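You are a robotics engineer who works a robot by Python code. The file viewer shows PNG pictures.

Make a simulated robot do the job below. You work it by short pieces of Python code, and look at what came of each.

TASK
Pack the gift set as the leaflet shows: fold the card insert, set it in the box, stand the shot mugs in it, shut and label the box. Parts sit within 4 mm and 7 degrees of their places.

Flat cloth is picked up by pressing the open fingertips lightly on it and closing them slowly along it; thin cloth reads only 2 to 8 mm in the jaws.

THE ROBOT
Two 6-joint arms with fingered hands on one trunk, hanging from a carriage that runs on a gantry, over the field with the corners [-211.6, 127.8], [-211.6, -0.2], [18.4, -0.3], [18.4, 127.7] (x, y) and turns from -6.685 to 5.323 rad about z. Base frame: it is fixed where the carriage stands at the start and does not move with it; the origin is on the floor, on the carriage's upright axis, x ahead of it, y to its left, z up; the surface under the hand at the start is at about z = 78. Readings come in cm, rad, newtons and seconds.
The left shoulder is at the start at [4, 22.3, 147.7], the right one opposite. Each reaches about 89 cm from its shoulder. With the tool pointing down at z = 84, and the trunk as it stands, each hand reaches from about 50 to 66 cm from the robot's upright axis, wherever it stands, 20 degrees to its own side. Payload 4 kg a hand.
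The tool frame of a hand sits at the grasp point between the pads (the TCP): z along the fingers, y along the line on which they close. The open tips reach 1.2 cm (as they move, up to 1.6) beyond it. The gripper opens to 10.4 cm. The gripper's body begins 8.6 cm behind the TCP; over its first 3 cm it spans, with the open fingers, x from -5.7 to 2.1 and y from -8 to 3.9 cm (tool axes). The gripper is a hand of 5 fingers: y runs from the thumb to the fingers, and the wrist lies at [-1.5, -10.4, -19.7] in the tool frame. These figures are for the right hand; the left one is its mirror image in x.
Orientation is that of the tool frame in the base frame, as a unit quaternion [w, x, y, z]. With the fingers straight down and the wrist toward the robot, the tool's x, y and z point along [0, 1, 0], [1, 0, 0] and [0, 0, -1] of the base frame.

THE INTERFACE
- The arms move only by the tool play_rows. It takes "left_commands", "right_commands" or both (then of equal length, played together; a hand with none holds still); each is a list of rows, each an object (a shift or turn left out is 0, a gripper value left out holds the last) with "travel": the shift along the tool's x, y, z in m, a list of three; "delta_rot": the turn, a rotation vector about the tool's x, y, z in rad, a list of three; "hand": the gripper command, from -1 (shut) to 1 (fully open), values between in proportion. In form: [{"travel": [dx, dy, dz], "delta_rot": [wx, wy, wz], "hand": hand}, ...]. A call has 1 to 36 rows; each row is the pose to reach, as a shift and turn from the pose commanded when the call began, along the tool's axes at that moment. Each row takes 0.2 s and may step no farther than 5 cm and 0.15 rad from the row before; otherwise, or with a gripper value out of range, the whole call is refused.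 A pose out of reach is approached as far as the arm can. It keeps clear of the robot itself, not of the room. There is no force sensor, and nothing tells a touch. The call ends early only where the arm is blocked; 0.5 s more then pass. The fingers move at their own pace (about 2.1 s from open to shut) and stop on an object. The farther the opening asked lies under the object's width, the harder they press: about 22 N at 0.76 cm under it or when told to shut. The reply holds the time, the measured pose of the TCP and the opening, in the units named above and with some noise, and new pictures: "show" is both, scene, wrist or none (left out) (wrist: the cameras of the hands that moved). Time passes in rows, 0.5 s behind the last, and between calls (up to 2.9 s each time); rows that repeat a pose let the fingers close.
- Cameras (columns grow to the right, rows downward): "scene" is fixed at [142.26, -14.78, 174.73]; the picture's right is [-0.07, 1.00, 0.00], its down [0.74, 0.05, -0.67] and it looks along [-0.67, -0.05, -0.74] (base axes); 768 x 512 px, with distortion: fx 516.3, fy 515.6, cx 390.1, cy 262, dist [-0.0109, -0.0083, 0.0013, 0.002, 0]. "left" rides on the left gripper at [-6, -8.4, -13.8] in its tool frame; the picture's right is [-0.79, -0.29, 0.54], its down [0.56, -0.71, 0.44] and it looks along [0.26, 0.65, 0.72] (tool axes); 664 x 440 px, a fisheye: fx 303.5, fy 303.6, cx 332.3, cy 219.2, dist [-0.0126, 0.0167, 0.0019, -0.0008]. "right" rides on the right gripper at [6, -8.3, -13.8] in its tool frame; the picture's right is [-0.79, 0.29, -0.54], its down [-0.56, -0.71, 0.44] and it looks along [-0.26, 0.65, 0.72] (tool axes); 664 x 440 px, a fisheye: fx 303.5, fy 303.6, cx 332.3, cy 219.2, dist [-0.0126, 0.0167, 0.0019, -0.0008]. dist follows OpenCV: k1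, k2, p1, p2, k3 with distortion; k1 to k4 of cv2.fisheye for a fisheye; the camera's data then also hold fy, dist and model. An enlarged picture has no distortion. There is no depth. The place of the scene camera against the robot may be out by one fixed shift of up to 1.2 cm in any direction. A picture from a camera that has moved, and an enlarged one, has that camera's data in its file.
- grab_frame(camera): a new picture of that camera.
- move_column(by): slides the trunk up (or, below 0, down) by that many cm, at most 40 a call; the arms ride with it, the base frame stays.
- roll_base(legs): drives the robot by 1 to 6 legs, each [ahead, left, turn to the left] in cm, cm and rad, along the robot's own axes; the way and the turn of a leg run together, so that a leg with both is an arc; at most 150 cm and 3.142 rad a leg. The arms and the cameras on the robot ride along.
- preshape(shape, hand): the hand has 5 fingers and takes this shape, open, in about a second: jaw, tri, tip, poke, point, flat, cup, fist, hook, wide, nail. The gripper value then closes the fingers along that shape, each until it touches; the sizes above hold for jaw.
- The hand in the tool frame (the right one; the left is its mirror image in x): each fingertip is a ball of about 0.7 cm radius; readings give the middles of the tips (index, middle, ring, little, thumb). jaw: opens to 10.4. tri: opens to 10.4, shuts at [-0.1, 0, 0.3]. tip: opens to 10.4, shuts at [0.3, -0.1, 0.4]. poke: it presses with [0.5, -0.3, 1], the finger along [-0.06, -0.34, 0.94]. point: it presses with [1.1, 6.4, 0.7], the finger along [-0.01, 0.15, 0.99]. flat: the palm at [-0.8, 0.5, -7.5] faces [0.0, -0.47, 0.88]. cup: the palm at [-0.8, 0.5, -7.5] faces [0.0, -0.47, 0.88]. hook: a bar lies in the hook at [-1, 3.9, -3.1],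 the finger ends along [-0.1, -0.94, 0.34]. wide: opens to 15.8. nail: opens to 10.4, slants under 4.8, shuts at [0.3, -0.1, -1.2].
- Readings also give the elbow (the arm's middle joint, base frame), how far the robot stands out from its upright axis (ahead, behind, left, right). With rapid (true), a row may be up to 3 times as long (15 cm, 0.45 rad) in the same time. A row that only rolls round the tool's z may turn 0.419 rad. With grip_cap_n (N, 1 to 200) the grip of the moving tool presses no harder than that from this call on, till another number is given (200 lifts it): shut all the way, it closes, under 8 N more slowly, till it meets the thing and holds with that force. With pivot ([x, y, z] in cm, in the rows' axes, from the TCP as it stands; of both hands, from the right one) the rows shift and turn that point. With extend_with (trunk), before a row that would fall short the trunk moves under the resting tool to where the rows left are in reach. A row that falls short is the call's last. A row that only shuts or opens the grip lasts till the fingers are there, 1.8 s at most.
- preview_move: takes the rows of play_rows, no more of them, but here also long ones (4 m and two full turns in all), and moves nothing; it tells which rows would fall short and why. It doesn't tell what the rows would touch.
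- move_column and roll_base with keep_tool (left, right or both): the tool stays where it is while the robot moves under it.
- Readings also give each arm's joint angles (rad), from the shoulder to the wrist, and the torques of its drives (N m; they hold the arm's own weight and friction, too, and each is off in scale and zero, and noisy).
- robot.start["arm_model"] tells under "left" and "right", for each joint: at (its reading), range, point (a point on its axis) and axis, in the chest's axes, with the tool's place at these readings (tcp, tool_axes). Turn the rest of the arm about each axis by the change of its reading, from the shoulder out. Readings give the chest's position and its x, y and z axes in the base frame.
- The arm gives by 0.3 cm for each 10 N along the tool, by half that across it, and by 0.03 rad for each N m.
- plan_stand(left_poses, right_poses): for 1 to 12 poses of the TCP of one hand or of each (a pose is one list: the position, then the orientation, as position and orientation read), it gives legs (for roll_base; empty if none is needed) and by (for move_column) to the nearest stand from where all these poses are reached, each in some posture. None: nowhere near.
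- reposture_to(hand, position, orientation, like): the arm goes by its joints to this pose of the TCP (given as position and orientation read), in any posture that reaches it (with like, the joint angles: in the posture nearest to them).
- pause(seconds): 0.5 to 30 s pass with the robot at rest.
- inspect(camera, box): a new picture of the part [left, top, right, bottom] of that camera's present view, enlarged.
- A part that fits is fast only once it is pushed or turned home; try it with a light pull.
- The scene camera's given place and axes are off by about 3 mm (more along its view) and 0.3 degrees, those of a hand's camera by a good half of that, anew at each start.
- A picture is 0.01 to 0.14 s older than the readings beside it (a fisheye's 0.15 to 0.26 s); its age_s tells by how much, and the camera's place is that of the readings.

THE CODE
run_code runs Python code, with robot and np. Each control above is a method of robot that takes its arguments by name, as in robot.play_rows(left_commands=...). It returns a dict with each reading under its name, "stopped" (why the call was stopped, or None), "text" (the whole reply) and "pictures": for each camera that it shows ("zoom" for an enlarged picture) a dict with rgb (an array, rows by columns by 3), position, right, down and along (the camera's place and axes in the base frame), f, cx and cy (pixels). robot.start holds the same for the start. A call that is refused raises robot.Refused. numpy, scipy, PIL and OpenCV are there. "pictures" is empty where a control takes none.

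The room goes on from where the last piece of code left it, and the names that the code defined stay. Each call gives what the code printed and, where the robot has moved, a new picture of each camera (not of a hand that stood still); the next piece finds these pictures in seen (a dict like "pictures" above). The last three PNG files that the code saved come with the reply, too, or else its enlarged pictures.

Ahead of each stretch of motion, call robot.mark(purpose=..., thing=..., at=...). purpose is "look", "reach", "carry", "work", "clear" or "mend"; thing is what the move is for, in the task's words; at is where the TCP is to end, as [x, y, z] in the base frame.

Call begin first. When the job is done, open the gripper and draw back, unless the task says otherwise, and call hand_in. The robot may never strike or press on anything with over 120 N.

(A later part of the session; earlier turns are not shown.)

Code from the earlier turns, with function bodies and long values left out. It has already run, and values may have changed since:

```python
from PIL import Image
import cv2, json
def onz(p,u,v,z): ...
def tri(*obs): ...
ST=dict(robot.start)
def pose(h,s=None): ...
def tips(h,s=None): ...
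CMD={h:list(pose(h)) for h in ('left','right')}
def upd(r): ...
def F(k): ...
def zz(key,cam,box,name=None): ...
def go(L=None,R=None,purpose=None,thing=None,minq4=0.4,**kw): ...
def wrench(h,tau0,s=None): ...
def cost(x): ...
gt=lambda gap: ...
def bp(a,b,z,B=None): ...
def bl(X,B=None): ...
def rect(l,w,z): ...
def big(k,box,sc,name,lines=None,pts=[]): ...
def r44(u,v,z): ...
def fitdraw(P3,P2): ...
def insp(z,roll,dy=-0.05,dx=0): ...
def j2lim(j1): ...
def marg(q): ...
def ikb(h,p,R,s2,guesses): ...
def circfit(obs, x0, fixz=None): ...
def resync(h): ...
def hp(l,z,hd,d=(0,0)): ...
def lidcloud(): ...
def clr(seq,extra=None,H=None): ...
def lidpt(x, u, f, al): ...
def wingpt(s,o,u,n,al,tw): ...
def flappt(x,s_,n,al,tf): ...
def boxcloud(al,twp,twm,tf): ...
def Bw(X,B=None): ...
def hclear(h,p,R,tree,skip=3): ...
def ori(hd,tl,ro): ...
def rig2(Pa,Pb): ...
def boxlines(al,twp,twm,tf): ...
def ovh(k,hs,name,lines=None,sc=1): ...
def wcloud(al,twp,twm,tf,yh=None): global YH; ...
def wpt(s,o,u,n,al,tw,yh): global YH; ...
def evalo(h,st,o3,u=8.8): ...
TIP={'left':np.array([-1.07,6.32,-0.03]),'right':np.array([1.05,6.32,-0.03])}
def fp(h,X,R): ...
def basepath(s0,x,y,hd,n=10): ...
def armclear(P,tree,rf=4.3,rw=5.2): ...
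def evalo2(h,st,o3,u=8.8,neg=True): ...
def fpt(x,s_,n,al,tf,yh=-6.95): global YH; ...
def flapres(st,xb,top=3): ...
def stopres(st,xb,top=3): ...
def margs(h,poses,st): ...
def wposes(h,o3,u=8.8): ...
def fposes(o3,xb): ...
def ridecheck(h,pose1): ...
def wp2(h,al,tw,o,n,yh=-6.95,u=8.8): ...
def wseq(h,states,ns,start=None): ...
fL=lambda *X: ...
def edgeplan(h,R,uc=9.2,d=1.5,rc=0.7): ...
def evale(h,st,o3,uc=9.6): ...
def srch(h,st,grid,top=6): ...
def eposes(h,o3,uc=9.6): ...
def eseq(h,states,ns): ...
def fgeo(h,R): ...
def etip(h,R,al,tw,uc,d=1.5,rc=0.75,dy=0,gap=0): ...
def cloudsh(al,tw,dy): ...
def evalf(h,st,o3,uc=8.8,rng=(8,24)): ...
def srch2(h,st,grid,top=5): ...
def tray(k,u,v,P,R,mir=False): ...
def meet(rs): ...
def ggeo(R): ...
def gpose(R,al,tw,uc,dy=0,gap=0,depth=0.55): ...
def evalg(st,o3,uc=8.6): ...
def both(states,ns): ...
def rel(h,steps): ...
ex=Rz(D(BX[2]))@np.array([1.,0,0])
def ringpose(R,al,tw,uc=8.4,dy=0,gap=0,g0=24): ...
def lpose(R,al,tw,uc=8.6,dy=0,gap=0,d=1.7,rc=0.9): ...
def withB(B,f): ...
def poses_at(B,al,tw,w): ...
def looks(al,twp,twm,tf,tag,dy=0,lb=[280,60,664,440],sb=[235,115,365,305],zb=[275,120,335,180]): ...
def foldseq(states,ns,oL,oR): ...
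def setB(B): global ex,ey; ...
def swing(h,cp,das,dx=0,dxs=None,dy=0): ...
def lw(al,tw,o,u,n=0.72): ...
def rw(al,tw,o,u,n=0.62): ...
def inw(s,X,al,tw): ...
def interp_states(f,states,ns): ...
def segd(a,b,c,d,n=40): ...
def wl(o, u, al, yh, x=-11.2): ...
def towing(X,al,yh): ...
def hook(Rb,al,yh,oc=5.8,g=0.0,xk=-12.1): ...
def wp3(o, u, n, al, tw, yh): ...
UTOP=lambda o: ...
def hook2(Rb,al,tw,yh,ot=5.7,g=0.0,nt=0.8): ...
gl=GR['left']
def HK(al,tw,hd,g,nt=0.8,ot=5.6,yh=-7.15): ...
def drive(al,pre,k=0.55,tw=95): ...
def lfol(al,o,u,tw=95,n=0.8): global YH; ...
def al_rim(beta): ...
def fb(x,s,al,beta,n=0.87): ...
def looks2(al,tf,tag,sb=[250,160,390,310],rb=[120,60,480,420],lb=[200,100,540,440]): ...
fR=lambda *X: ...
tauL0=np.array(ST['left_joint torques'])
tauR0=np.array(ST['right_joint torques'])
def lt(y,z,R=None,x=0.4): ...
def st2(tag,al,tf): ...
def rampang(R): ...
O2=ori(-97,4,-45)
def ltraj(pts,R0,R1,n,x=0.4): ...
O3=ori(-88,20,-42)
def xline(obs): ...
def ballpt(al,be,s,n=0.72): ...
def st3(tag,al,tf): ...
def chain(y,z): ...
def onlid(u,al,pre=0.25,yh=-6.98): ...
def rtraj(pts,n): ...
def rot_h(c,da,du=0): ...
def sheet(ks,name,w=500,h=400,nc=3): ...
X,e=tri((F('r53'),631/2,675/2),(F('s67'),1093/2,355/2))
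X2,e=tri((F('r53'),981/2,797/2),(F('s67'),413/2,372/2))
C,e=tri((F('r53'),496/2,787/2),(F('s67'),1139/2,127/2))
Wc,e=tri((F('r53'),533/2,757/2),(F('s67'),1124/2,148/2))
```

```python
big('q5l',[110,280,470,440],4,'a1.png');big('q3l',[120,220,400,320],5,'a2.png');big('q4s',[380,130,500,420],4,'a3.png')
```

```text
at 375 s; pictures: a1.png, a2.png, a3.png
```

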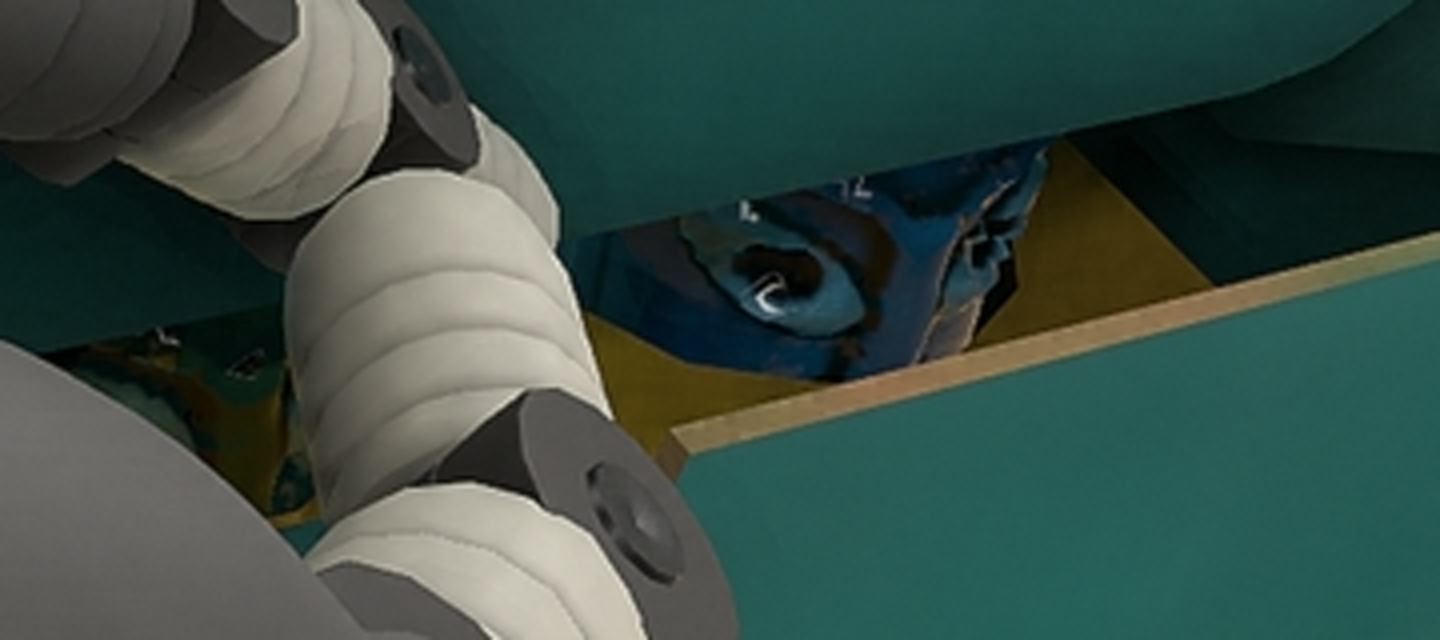

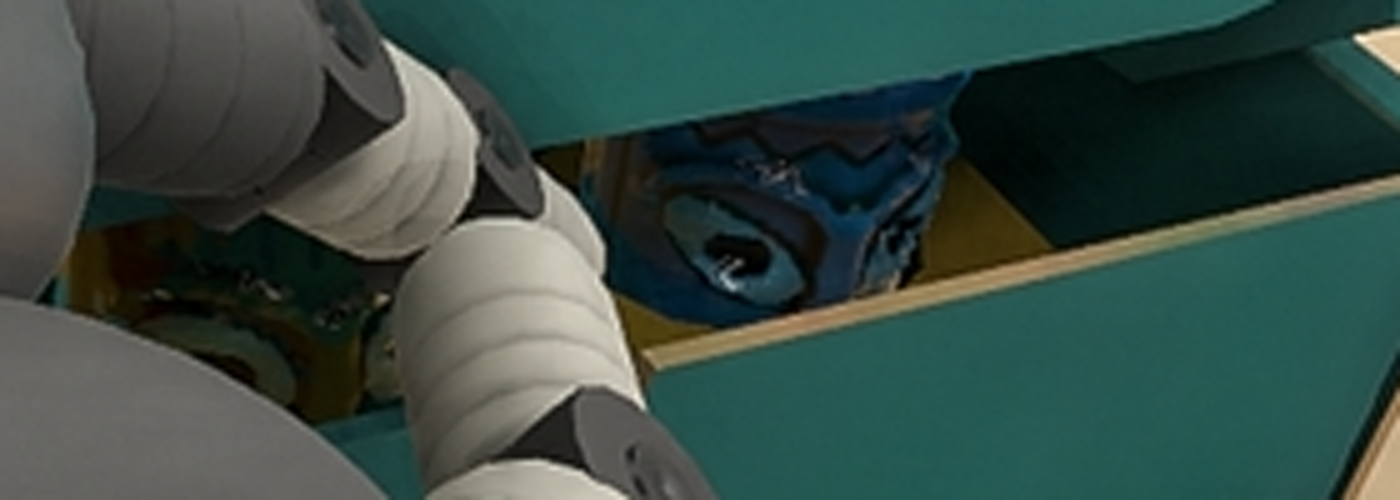

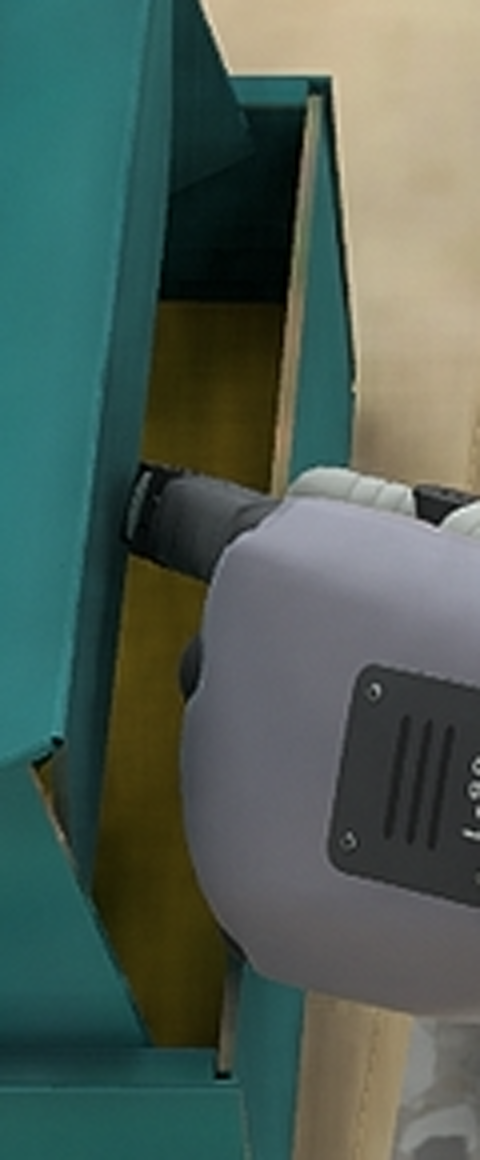

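```python
def walls(k,w1,w2,zr=86.25):
    p=F(k);a=onz(p,*w1,zr);b=onz(p,*w2,zr);d=(b-a)/np.linalg.norm(b-a)
    if d[0]<0:d=-d
    return a,d,np.array([-d[1],d[0],0])
a,d,n=walls('r53',(533/2,757/2),(838/2,342/2))
V=[(900,521),(934,535),(951,573),(950,622),(931,657),(899,686),(862,695),(828,686),(808,655),(809,610),(830,562),(862,530)]
print(np.round([[(onz(F('r53'),u/2,v/2,82.4)-a)@d,(onz(F('r53'),u/2,v/2,82.4)-a)@n] for u,v in V+[(631,675),(981,797),(950,210)]],2))
c=lambda u,v:(110+(u+.5)/4-.5,280+(v+.5)/4-.5)
a,d,n=walls('q5l',(553,317),c(672,428))
print(np.round([[(onz(F('q5l'),*c(u,v),82.4)-a)@d,(onz(F('q5l'),*c(u,v),82.4)-a)@n] for u,v in [(585,312),(690,363),(840,381),(972,345),(1017,288),(1012,255),(1060,135),(1215,286)]],2))
print(np.degrees(np.arctan2(d[1],d[0])),bl(a))
```

```text
[[  7.74  -6.01]
 [  7.85  -7.57]
 [  6.92  -8.89]
 [  5.44  -9.6 ]
 [  4.24  -9.38]
 [  3.15  -8.62]
 [  2.58  -7.49]
 [  2.48  -6.26]
 [  3.01  -5.17]
 [  4.08  -4.48]
 [  5.56  -4.31]
 [  6.89  -4.81]
 [  1.18  -0.8 ]
 [  1.27 -13.06]
 [ 22.83  -0.62]]
[[ 8.18 -5.31]
 [ 7.6  -4.34]
 [ 6.37 -3.66]
 [ 4.82 -3.69]
 [ 3.85 -4.29]
 [ 3.58 -4.75]
 [ 1.81 -6.31]
 [ 1.83 -3.67]]
3.9341356475742617 [-12.10461645   6.55999097  86.25      ]
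at 375 s; pictures: none, as the robot has not moved
```

```python
a,d,n=walls('q4s',(380+308/4,130+95/4),(380+217/4,130+1072/4))
X=onz(F('q4s'),380+230/4,130+300/4,82.4);print('q4s end',((X-a)@d).round(2),np.degrees(np.arctan2(d[1],d[0])))
for v in(310,470,980,1040):
    u=np.interp(v,[95,1072],[308,217]);print('hidden gap',((onz(F('q4s'),380+u/4,130+v/4,82.4)-a)@n).round(2))
sheet(['s1','w1s','x1s','x2s','e0s','e1s','f1s','g1z','g2z','j0s','k1z','k3z'],'a1.png',w=600,h=400)
```

```text
q4s end 1.51 4.080023251441936
hidden gap -0.53
hidden gap -0.53
hidden gap -0.53
hidden gap -0.53
at 375 s; pictures: a1.png
```

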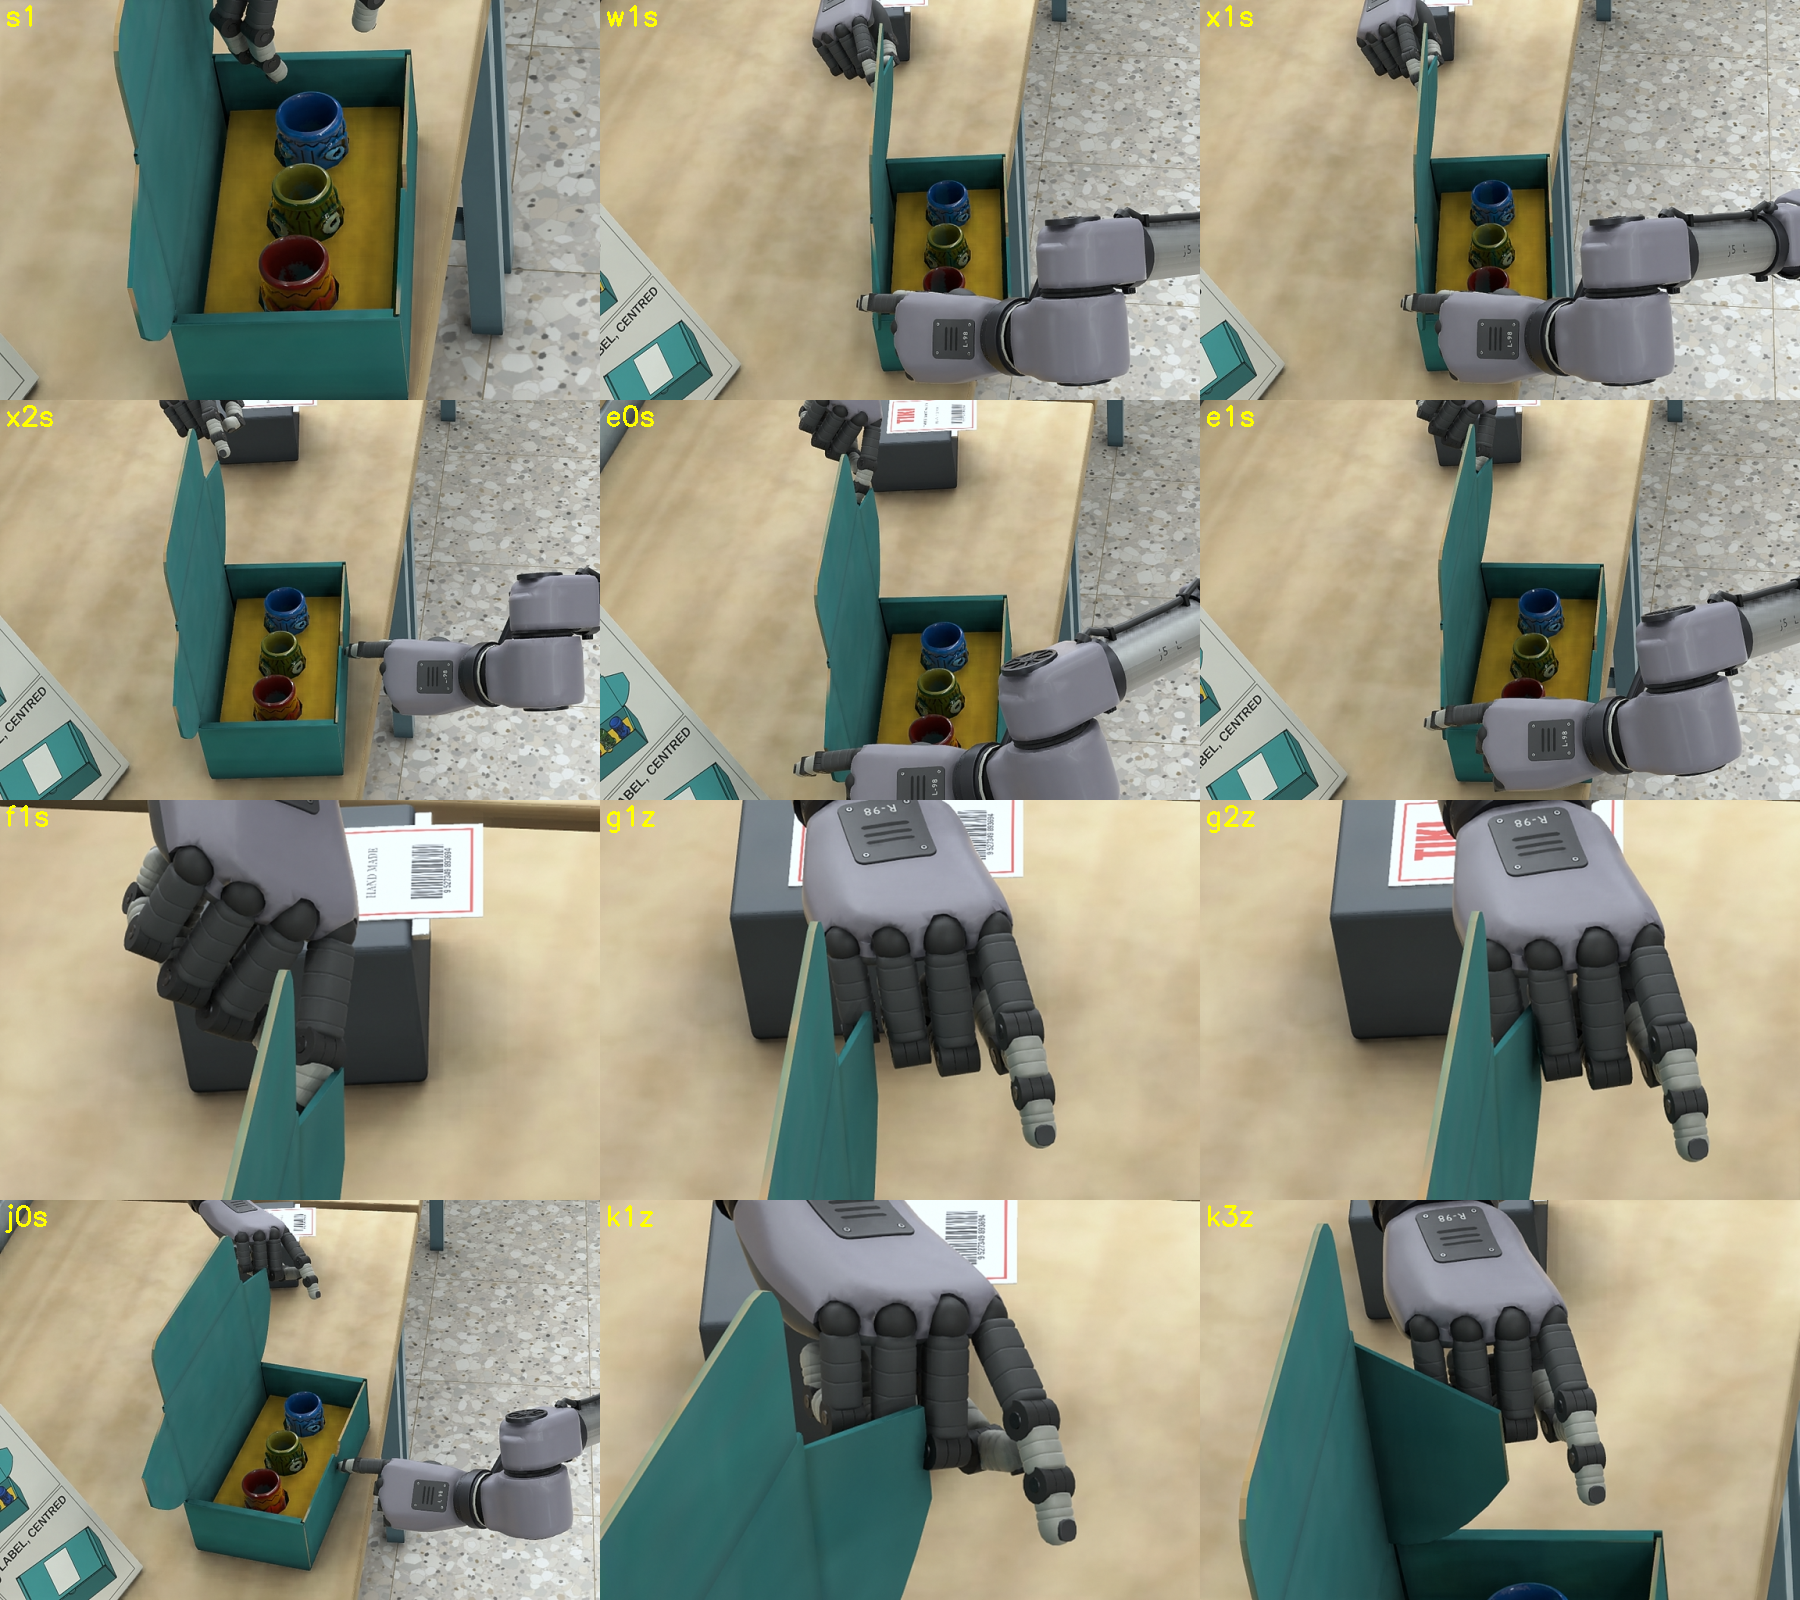

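```python
big('s1',[230,40,560,440],3,'a1.png');big('k6s',[250,130,500,420],4,'a2.png');big('k6l',[300,300,664,520],4,'a3.png')
print([ (k,F(k)['rgb'].shape,round(F(k)['f'])) for k in('s1','k6s','k6l','k6z','k6a','k6b','k6c','k6d','m0s','m0l','m0r','n0l','n0z','m2l')])
```

```text
[('s1', (512, 768, 3), 2395), ('k6s', (512, 768, 3), 1462), ('k6l', (664, 664, 3), 155), ('k6z', (512, 768, 3), 1879), ('k6a', (664, 664, 3), 1128), ('k6b', (664, 664, 3), 293), ('k6c', (512, 768, 3), 2773), ('k6d', (512, 768, 3), 3500), ('m0s', (512, 768, 3), 2625), ('m0l', (664, 664, 3), 293), ('m0r', (664, 664, 3), 660), ('n0l', (664, 664, 3), 155), ('n0z', (512, 768, 3), 2629), ('m2l', (664, 664, 3), 155)]
at 375 s; pictures: a1.png, a2.png, a3.png
```

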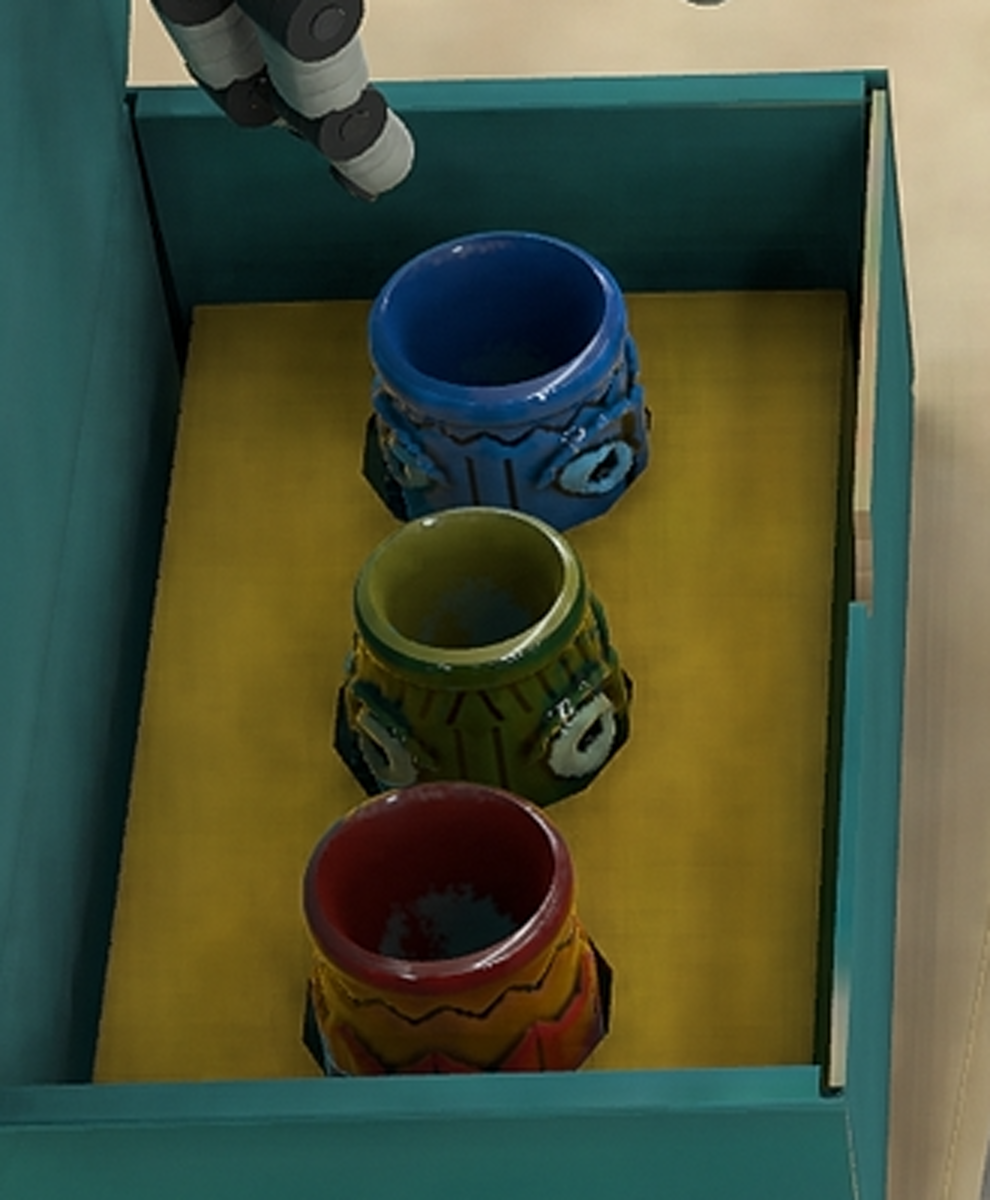

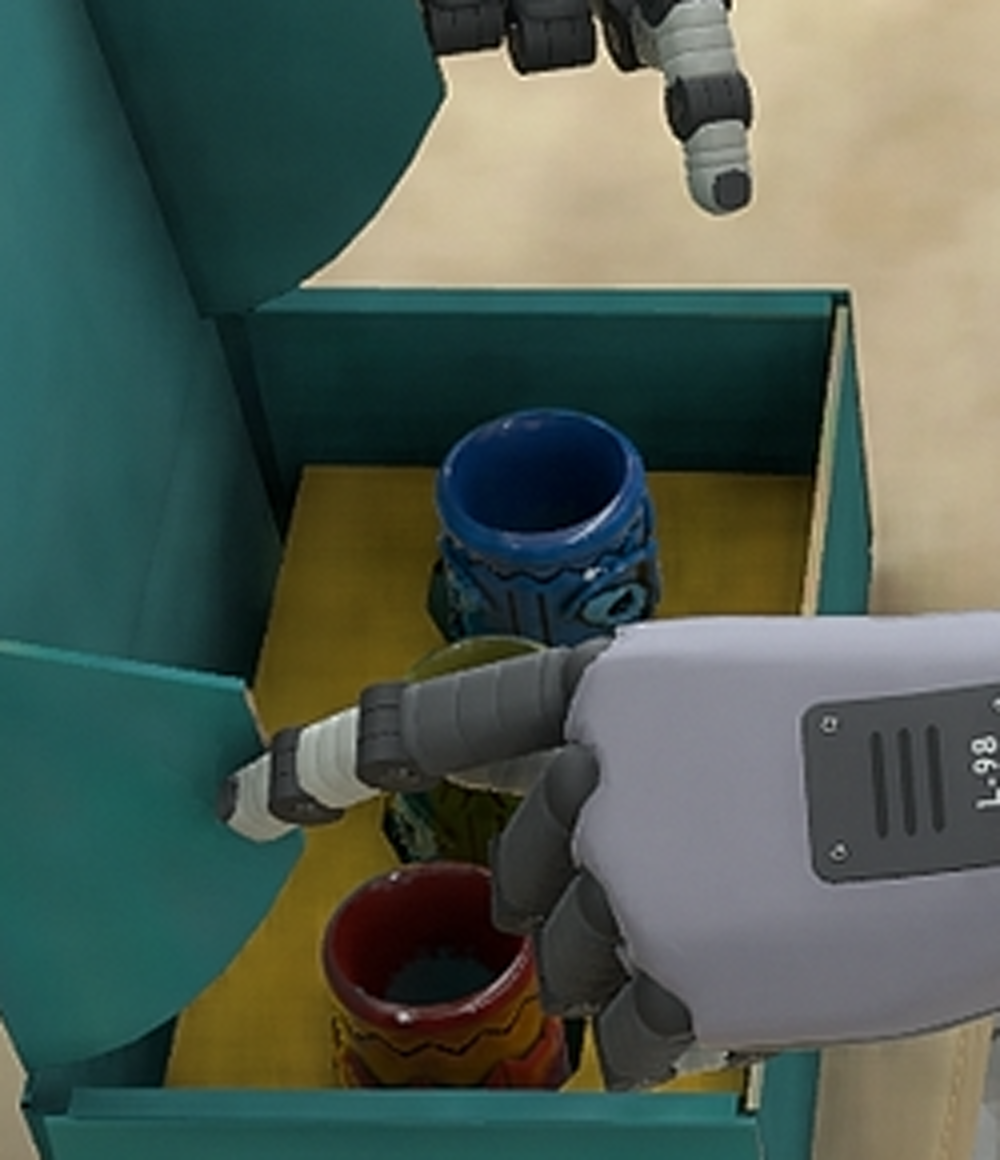

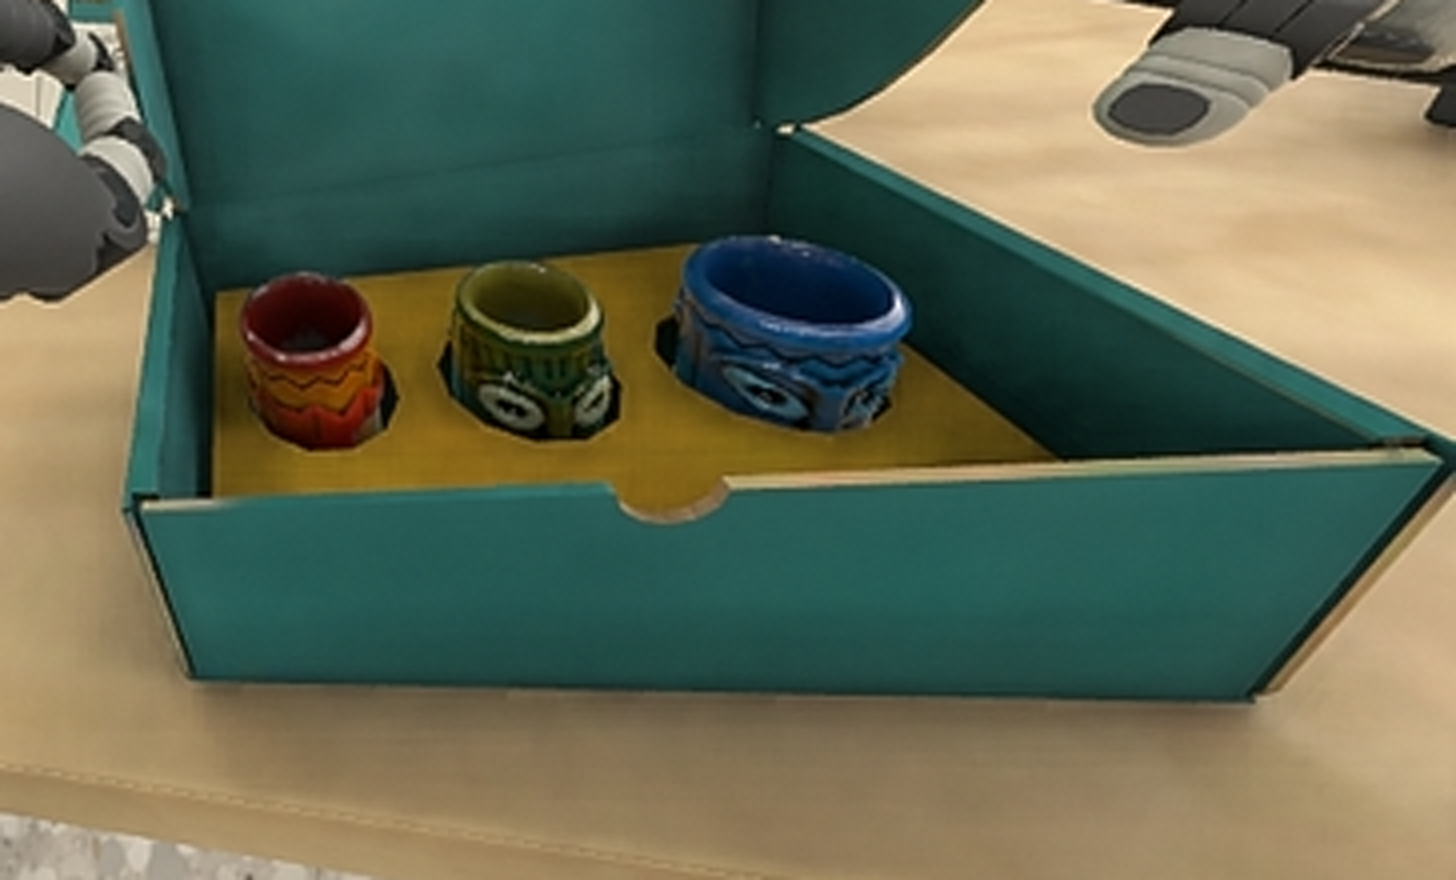

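```python
def cv(b,s): return lambda u,v:(b[0]+(u+.5)/s-.5,b[1]+(v+.5)/s-.5)
c1=cv([230,40],3);c2=cv([250,130],4);c3=cv([300,300],4)
for nm,a2,a3 in(('blue',(541,475),(797,283)),('red',(430,937),(305,313))):
    print(nm,tri((F('k6s'),*c2(*a2)),(F('k6l'),*c3(*a3))))
print('wall',tri((F('k6s'),*c2(836,305)),(F('k6l'),*c3(1425,449))))
for k,c,w1,w2,M,cn in(('s1',c1,(872,92),(831,1086),[(498,318),(470,587),(438,882)],[(195,307),(845,291)]),('k6s',c2,(836,305),(748,1107),[(541,475),(430,937)],[(305,466),(165,1085)])):
    a,d,n=walls(k,c(*w1),c(*w2));print(k,np.degrees(np.arctan2(d[1],d[0])).round(1),np.linalg.norm(onz(F(k),*c(*w2),86.25)-a).round(2))
    for z in(85.3,85.7): print(z,[(round((onz(F(k),*c(*m),z)-a)@d,2),round((onz(F(k),*c(*m),z)-a)@n,2)) for m in M])
    print('ins',[(round((onz(F(k),*c(*m),82.45)-a)@d,2),round((onz(F(k),*c(*m),82.45)-a)@n,2)) for m in cn])
```

```text
blue (array([ 49.1 , -40.9 ,  85.81]), [0.11, 0.11])
red (array([ 63.04, -40.7 ,  85.94]), [0.08, 0.08])
wall (array([ 43.38, -35.15,  86.12]), [0.14, 0.14])
s1 6.2 23.99
85.3 [(np.float64(4.79), np.float64(-6.64)), (np.float64(11.56), np.float64(-6.71)), (np.float64(18.46), np.float64(-6.79))]
85.7 [(np.float64(5.21), np.float64(-6.58)), (np.float64(11.96), np.float64(-6.64)), (np.float64(18.82), np.float64(-6.72))]
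ins [(np.float64(1.26), np.float64(-12.78)), (np.float64(1.25), np.float64(-0.73))]
k6s 3.9 24.04
85.3 [(np.float64(4.66), np.float64(-6.3)), (np.float64(18.61), np.float64(-7.1))]
85.7 [(np.float64(5.09), np.float64(-6.2)), (np.float64(18.98), np.float64(-7.0))]
ins [(np.float64(1.33), np.float64(-12.39)), (np.float64(20.22), np.float64(-12.78))]
at 375 s; pictures: none, as the robot has not moved
```

```python
import time
cR=bl(CMD['right'][0]+CMD['right'][1]@TIP['right']);cL=bl(CMD['left'][0]+CMD['left'][1]@TIP['left']);print(cR.round(2),cL.round(2))
L=ltraj([cL[1:],(8.4,85.8),(8.0,87.25)],O2,O3,5,x=0)
L=[(p-ex*2.3*(i+1)/5,R,g) for i,(p,R,g) in enumerate(L)]
L+=[lt(y,z,O3,-2.3)+(gl,) for y,z in((7.4,87.3),(6.8,87.25),(6.4,87.1),(6.3,86.75),(6.3,86.4),(6.45,86.35),(6.75,86.35),(7.0,86.35),(7.15,86.35))]
tR=np.array([cR[0],-1.15,87.85])
Rr=[fR(*(cR+(tR-cR)*min(1,(i+1)/4))) for i in range(len(L))]
r=go(L,Rr,purpose='mend',thing='front wall of the box')
def st4():
    print(ST['left_fingertips'][0],ST['right_fingertips'][0],'W',wrench('left',tauL0)[:3],wrench('right',tauR0)[:3])
    print('L',bl(tips('left')[0]).round(2),'R',bl(tips('right')[0]).round(2),'Lerr',(pose('left')[0]-CMD['left'][0]).round(2),'Rerr',(pose('right')[0]-CMD['right'][0]).round(2))
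if r is not None:
    st4();zz('q8a','scene',[315,255,360,285],'a1.png'); zz('q8b','right',[100,230,180,310],'a2.png'); zz('q8c','left',[240,100,480,300],'a3.png')
```

```text
[-0.36 -0.95 86.62] [-0.11  7.85 84.6 ]
left pos [ 54.67 -26.8   83.64] err [0.05 0.07 0.15] rot err [-0.008 -0.001 -0.005] gap 0.0 
   q [0.147, 0.124, 0.0, 1.78, 1.257, -1.419, -0.394] tau [11.57, 1.07, -0.49, 6.15, 0.09, 0.58, 0.0] elb [46.0, 11.31, 90.14]
right pos [ 50.84 -42.94  86.63] err [ 0.17 -0.29  0.51] rot err [ 0.004 -0.022 -0.003] gap 0.01 
   q [0.562, -0.105, 0.0, 1.431, 0.84, -1.681, -0.661] tau [11.91, -2.04, 0.08, 4.07, -0.71, -0.71, -0.09] elb [20.24, -28.14, 96.03]
[-1.24, 6.67, -0.04] [1.13, 6.32, 0.08] W [-0.95 -4.54 -0.42] [  1.13   5.66 -11.35]
L [-2.33  6.88 86.78] R [-0.24 -1.36 88.42] Lerr [0.05 0.07 0.15] Rerr [ 0.17 -0.29  0.51]
at 379 s; pictures: scene, right, left, a1.png, a2.png, a3.png
```

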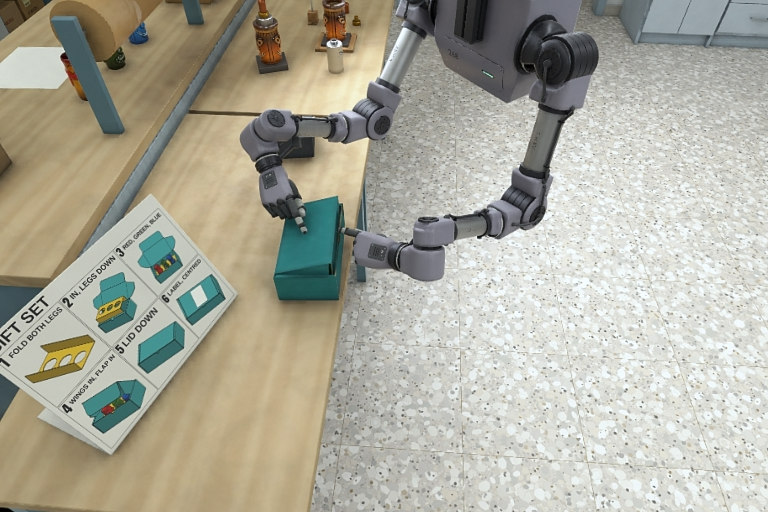

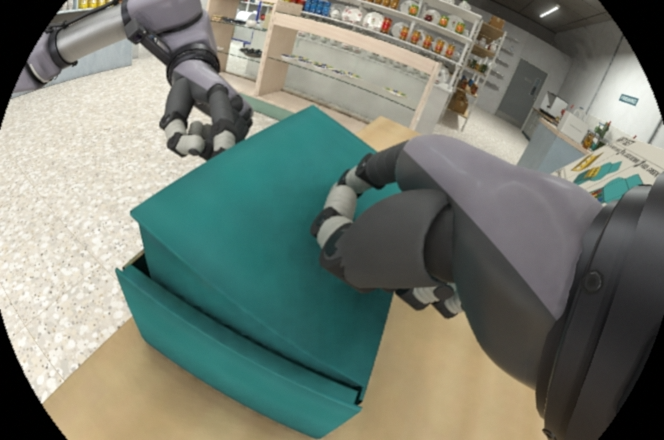

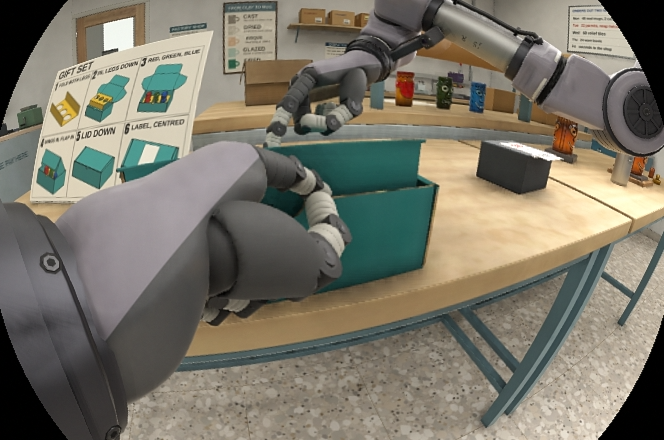

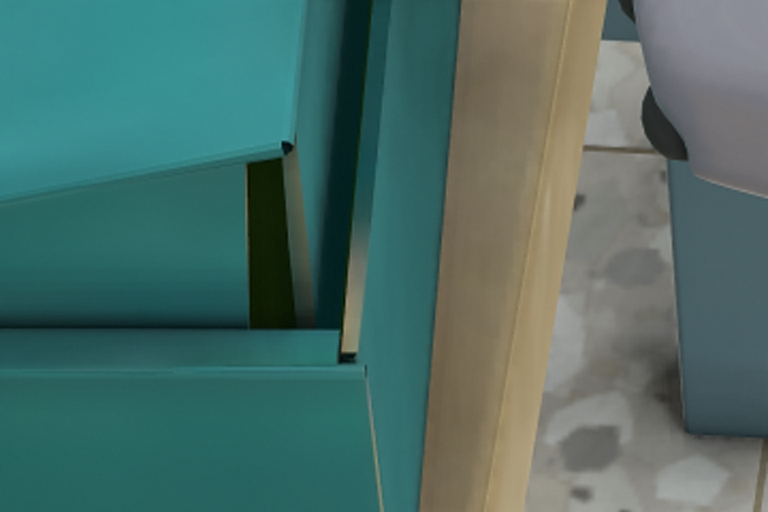

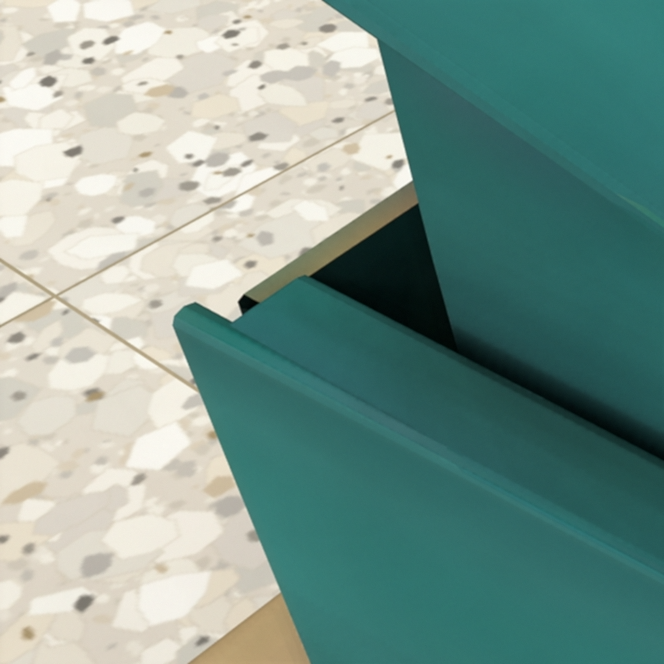

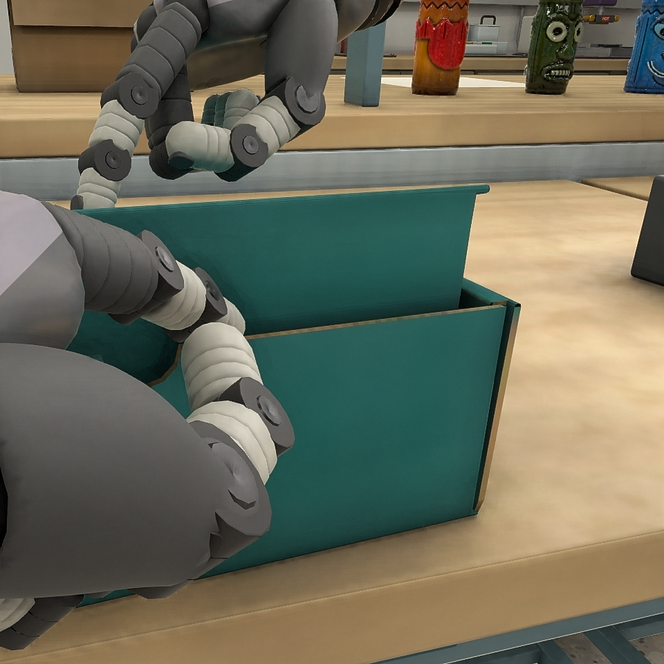

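```python
zz('q8d','scene',[325,195,361,243],'a1.png'); zz('q8e','scene',[320,238,356,286],'a2.png')
for k,n_ in(('q8d','a1.png'),('q8e','a2.png')):
    im=F(k)['rgb'].astype(float);im=(255*(im/255)**0.55).astype(np.uint8);Image.fromarray(im[:,250:520]).resize((810,1536),Image.BICUBIC).save(n_)
```

```text
at 379 s; pictures: a1.png, a2.png
```

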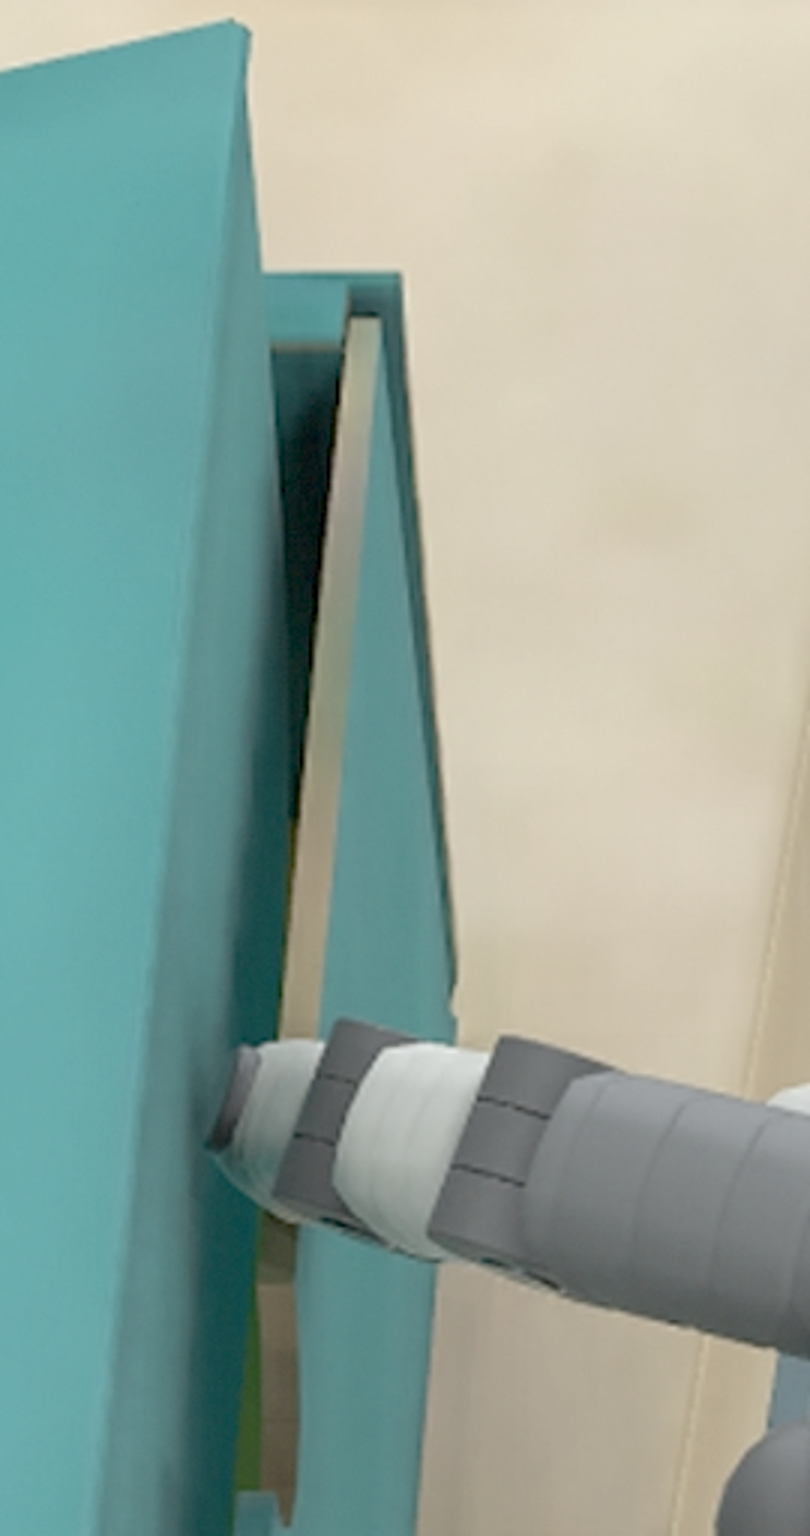

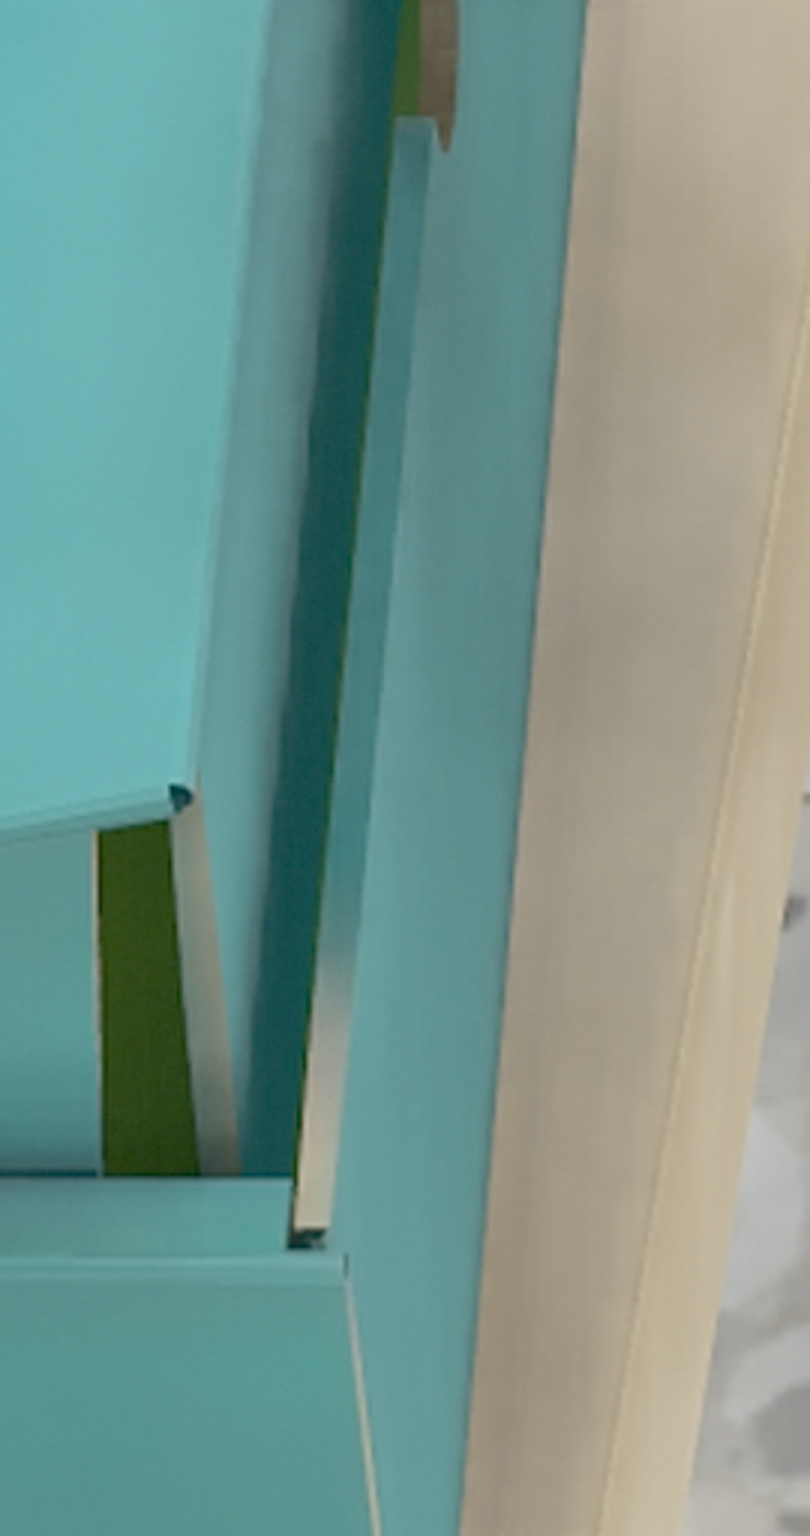

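```python
cR=bl(CMD['right'][0]+CMD['right'][1]@TIP['right']);cL=bl(CMD['left'][0]+CMD['left'][1]@TIP['left']);print(cR.round(2),cL.round(2))
tR=np.array([cR[0],-1.0,86.7])
Rr=[fR(*(cR+(tR-cR)*min(1,(i+1)/3))) for i in range(8)]
L=[lt(y,z,O3,-2.3)+(gl,) for y,z in((7.15,86.5),(7.12,86.65),(7.1,86.8),(6.95,86.85),(6.75,86.85),(6.55,86.85),(6.4,86.85),(6.4,86.85))]
r=go(L,Rr,purpose='mend',thing='card insert')
def slot(tag):
    zz(tag+'d','scene',[325,195,361,243]); zz(tag+'e','scene',[320,238,356,286]);o=[]
    for k in 'de':
        im=F(tag+k)['rgb'].astype(float);im=(255*(im/255)**0.55).astype(np.uint8);o.append(cv2.resize(im[:,250:520],None,fx=2.5,fy=2.5,interpolation=cv2.INTER_CUBIC))
    Image.fromarray(np.hstack(o)).save('a1.png')
if r is not None:
    st4();upd(robot.pause(seconds=1.0));st4();slot('q9')
```

```text
[-0.36 -1.15 87.85] [-2.3   7.15 86.35]
left pos [ 54.74 -27.51  84.19] err [0.06 0.1  0.2 ] rot err [-0.01  -0.    -0.005] gap 9.61 
   q [0.164, 0.11, 0.0, 1.773, 1.244, -1.426, -0.386] tau [11.87, 0.46, -0.4, 6.16, 0.46, 1.13, -0.04] elb [46.13, 10.48, 89.81]
right pos [ 50.87 -42.85  86.09] err [ 0.21 -0.35  1.12] rot err [ 0.01  -0.054 -0.002] gap 0.01 
   q [0.55, -0.091, 0.0, 1.424, 0.876, -1.653, -0.684] tau [5.59, -1.62, 0.05, 0.11, -2.27, -1.09, -0.12] elb [19.3, -27.9, 95.82]
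[-1.13, 5.84, 0.08] [1.15, 6.46, -0.09] W [-1.29 -7.34 -0.83] [  3.59   6.35 -23.7 ]
L [-2.28  6.89 86.89] R [-0.17 -1.31 88.27] Lerr [0.06 0.1  0.2 ] Rerr [ 0.21 -0.35  1.12]
[-1.12, 6.09, 0.05] [1.24, 6.27, 0.03] W [-1.75 -9.39  0.47] [  2.84   6.43 -25.91]
L [-2.14  6.73 86.9 ] R [-0.32 -1.27 88.32] Lerr [0.18 0.18 0.12] Rerr [ 0.25 -0.41  1.27]
at 382 s; pictures: scene, right, left, a1.png
```

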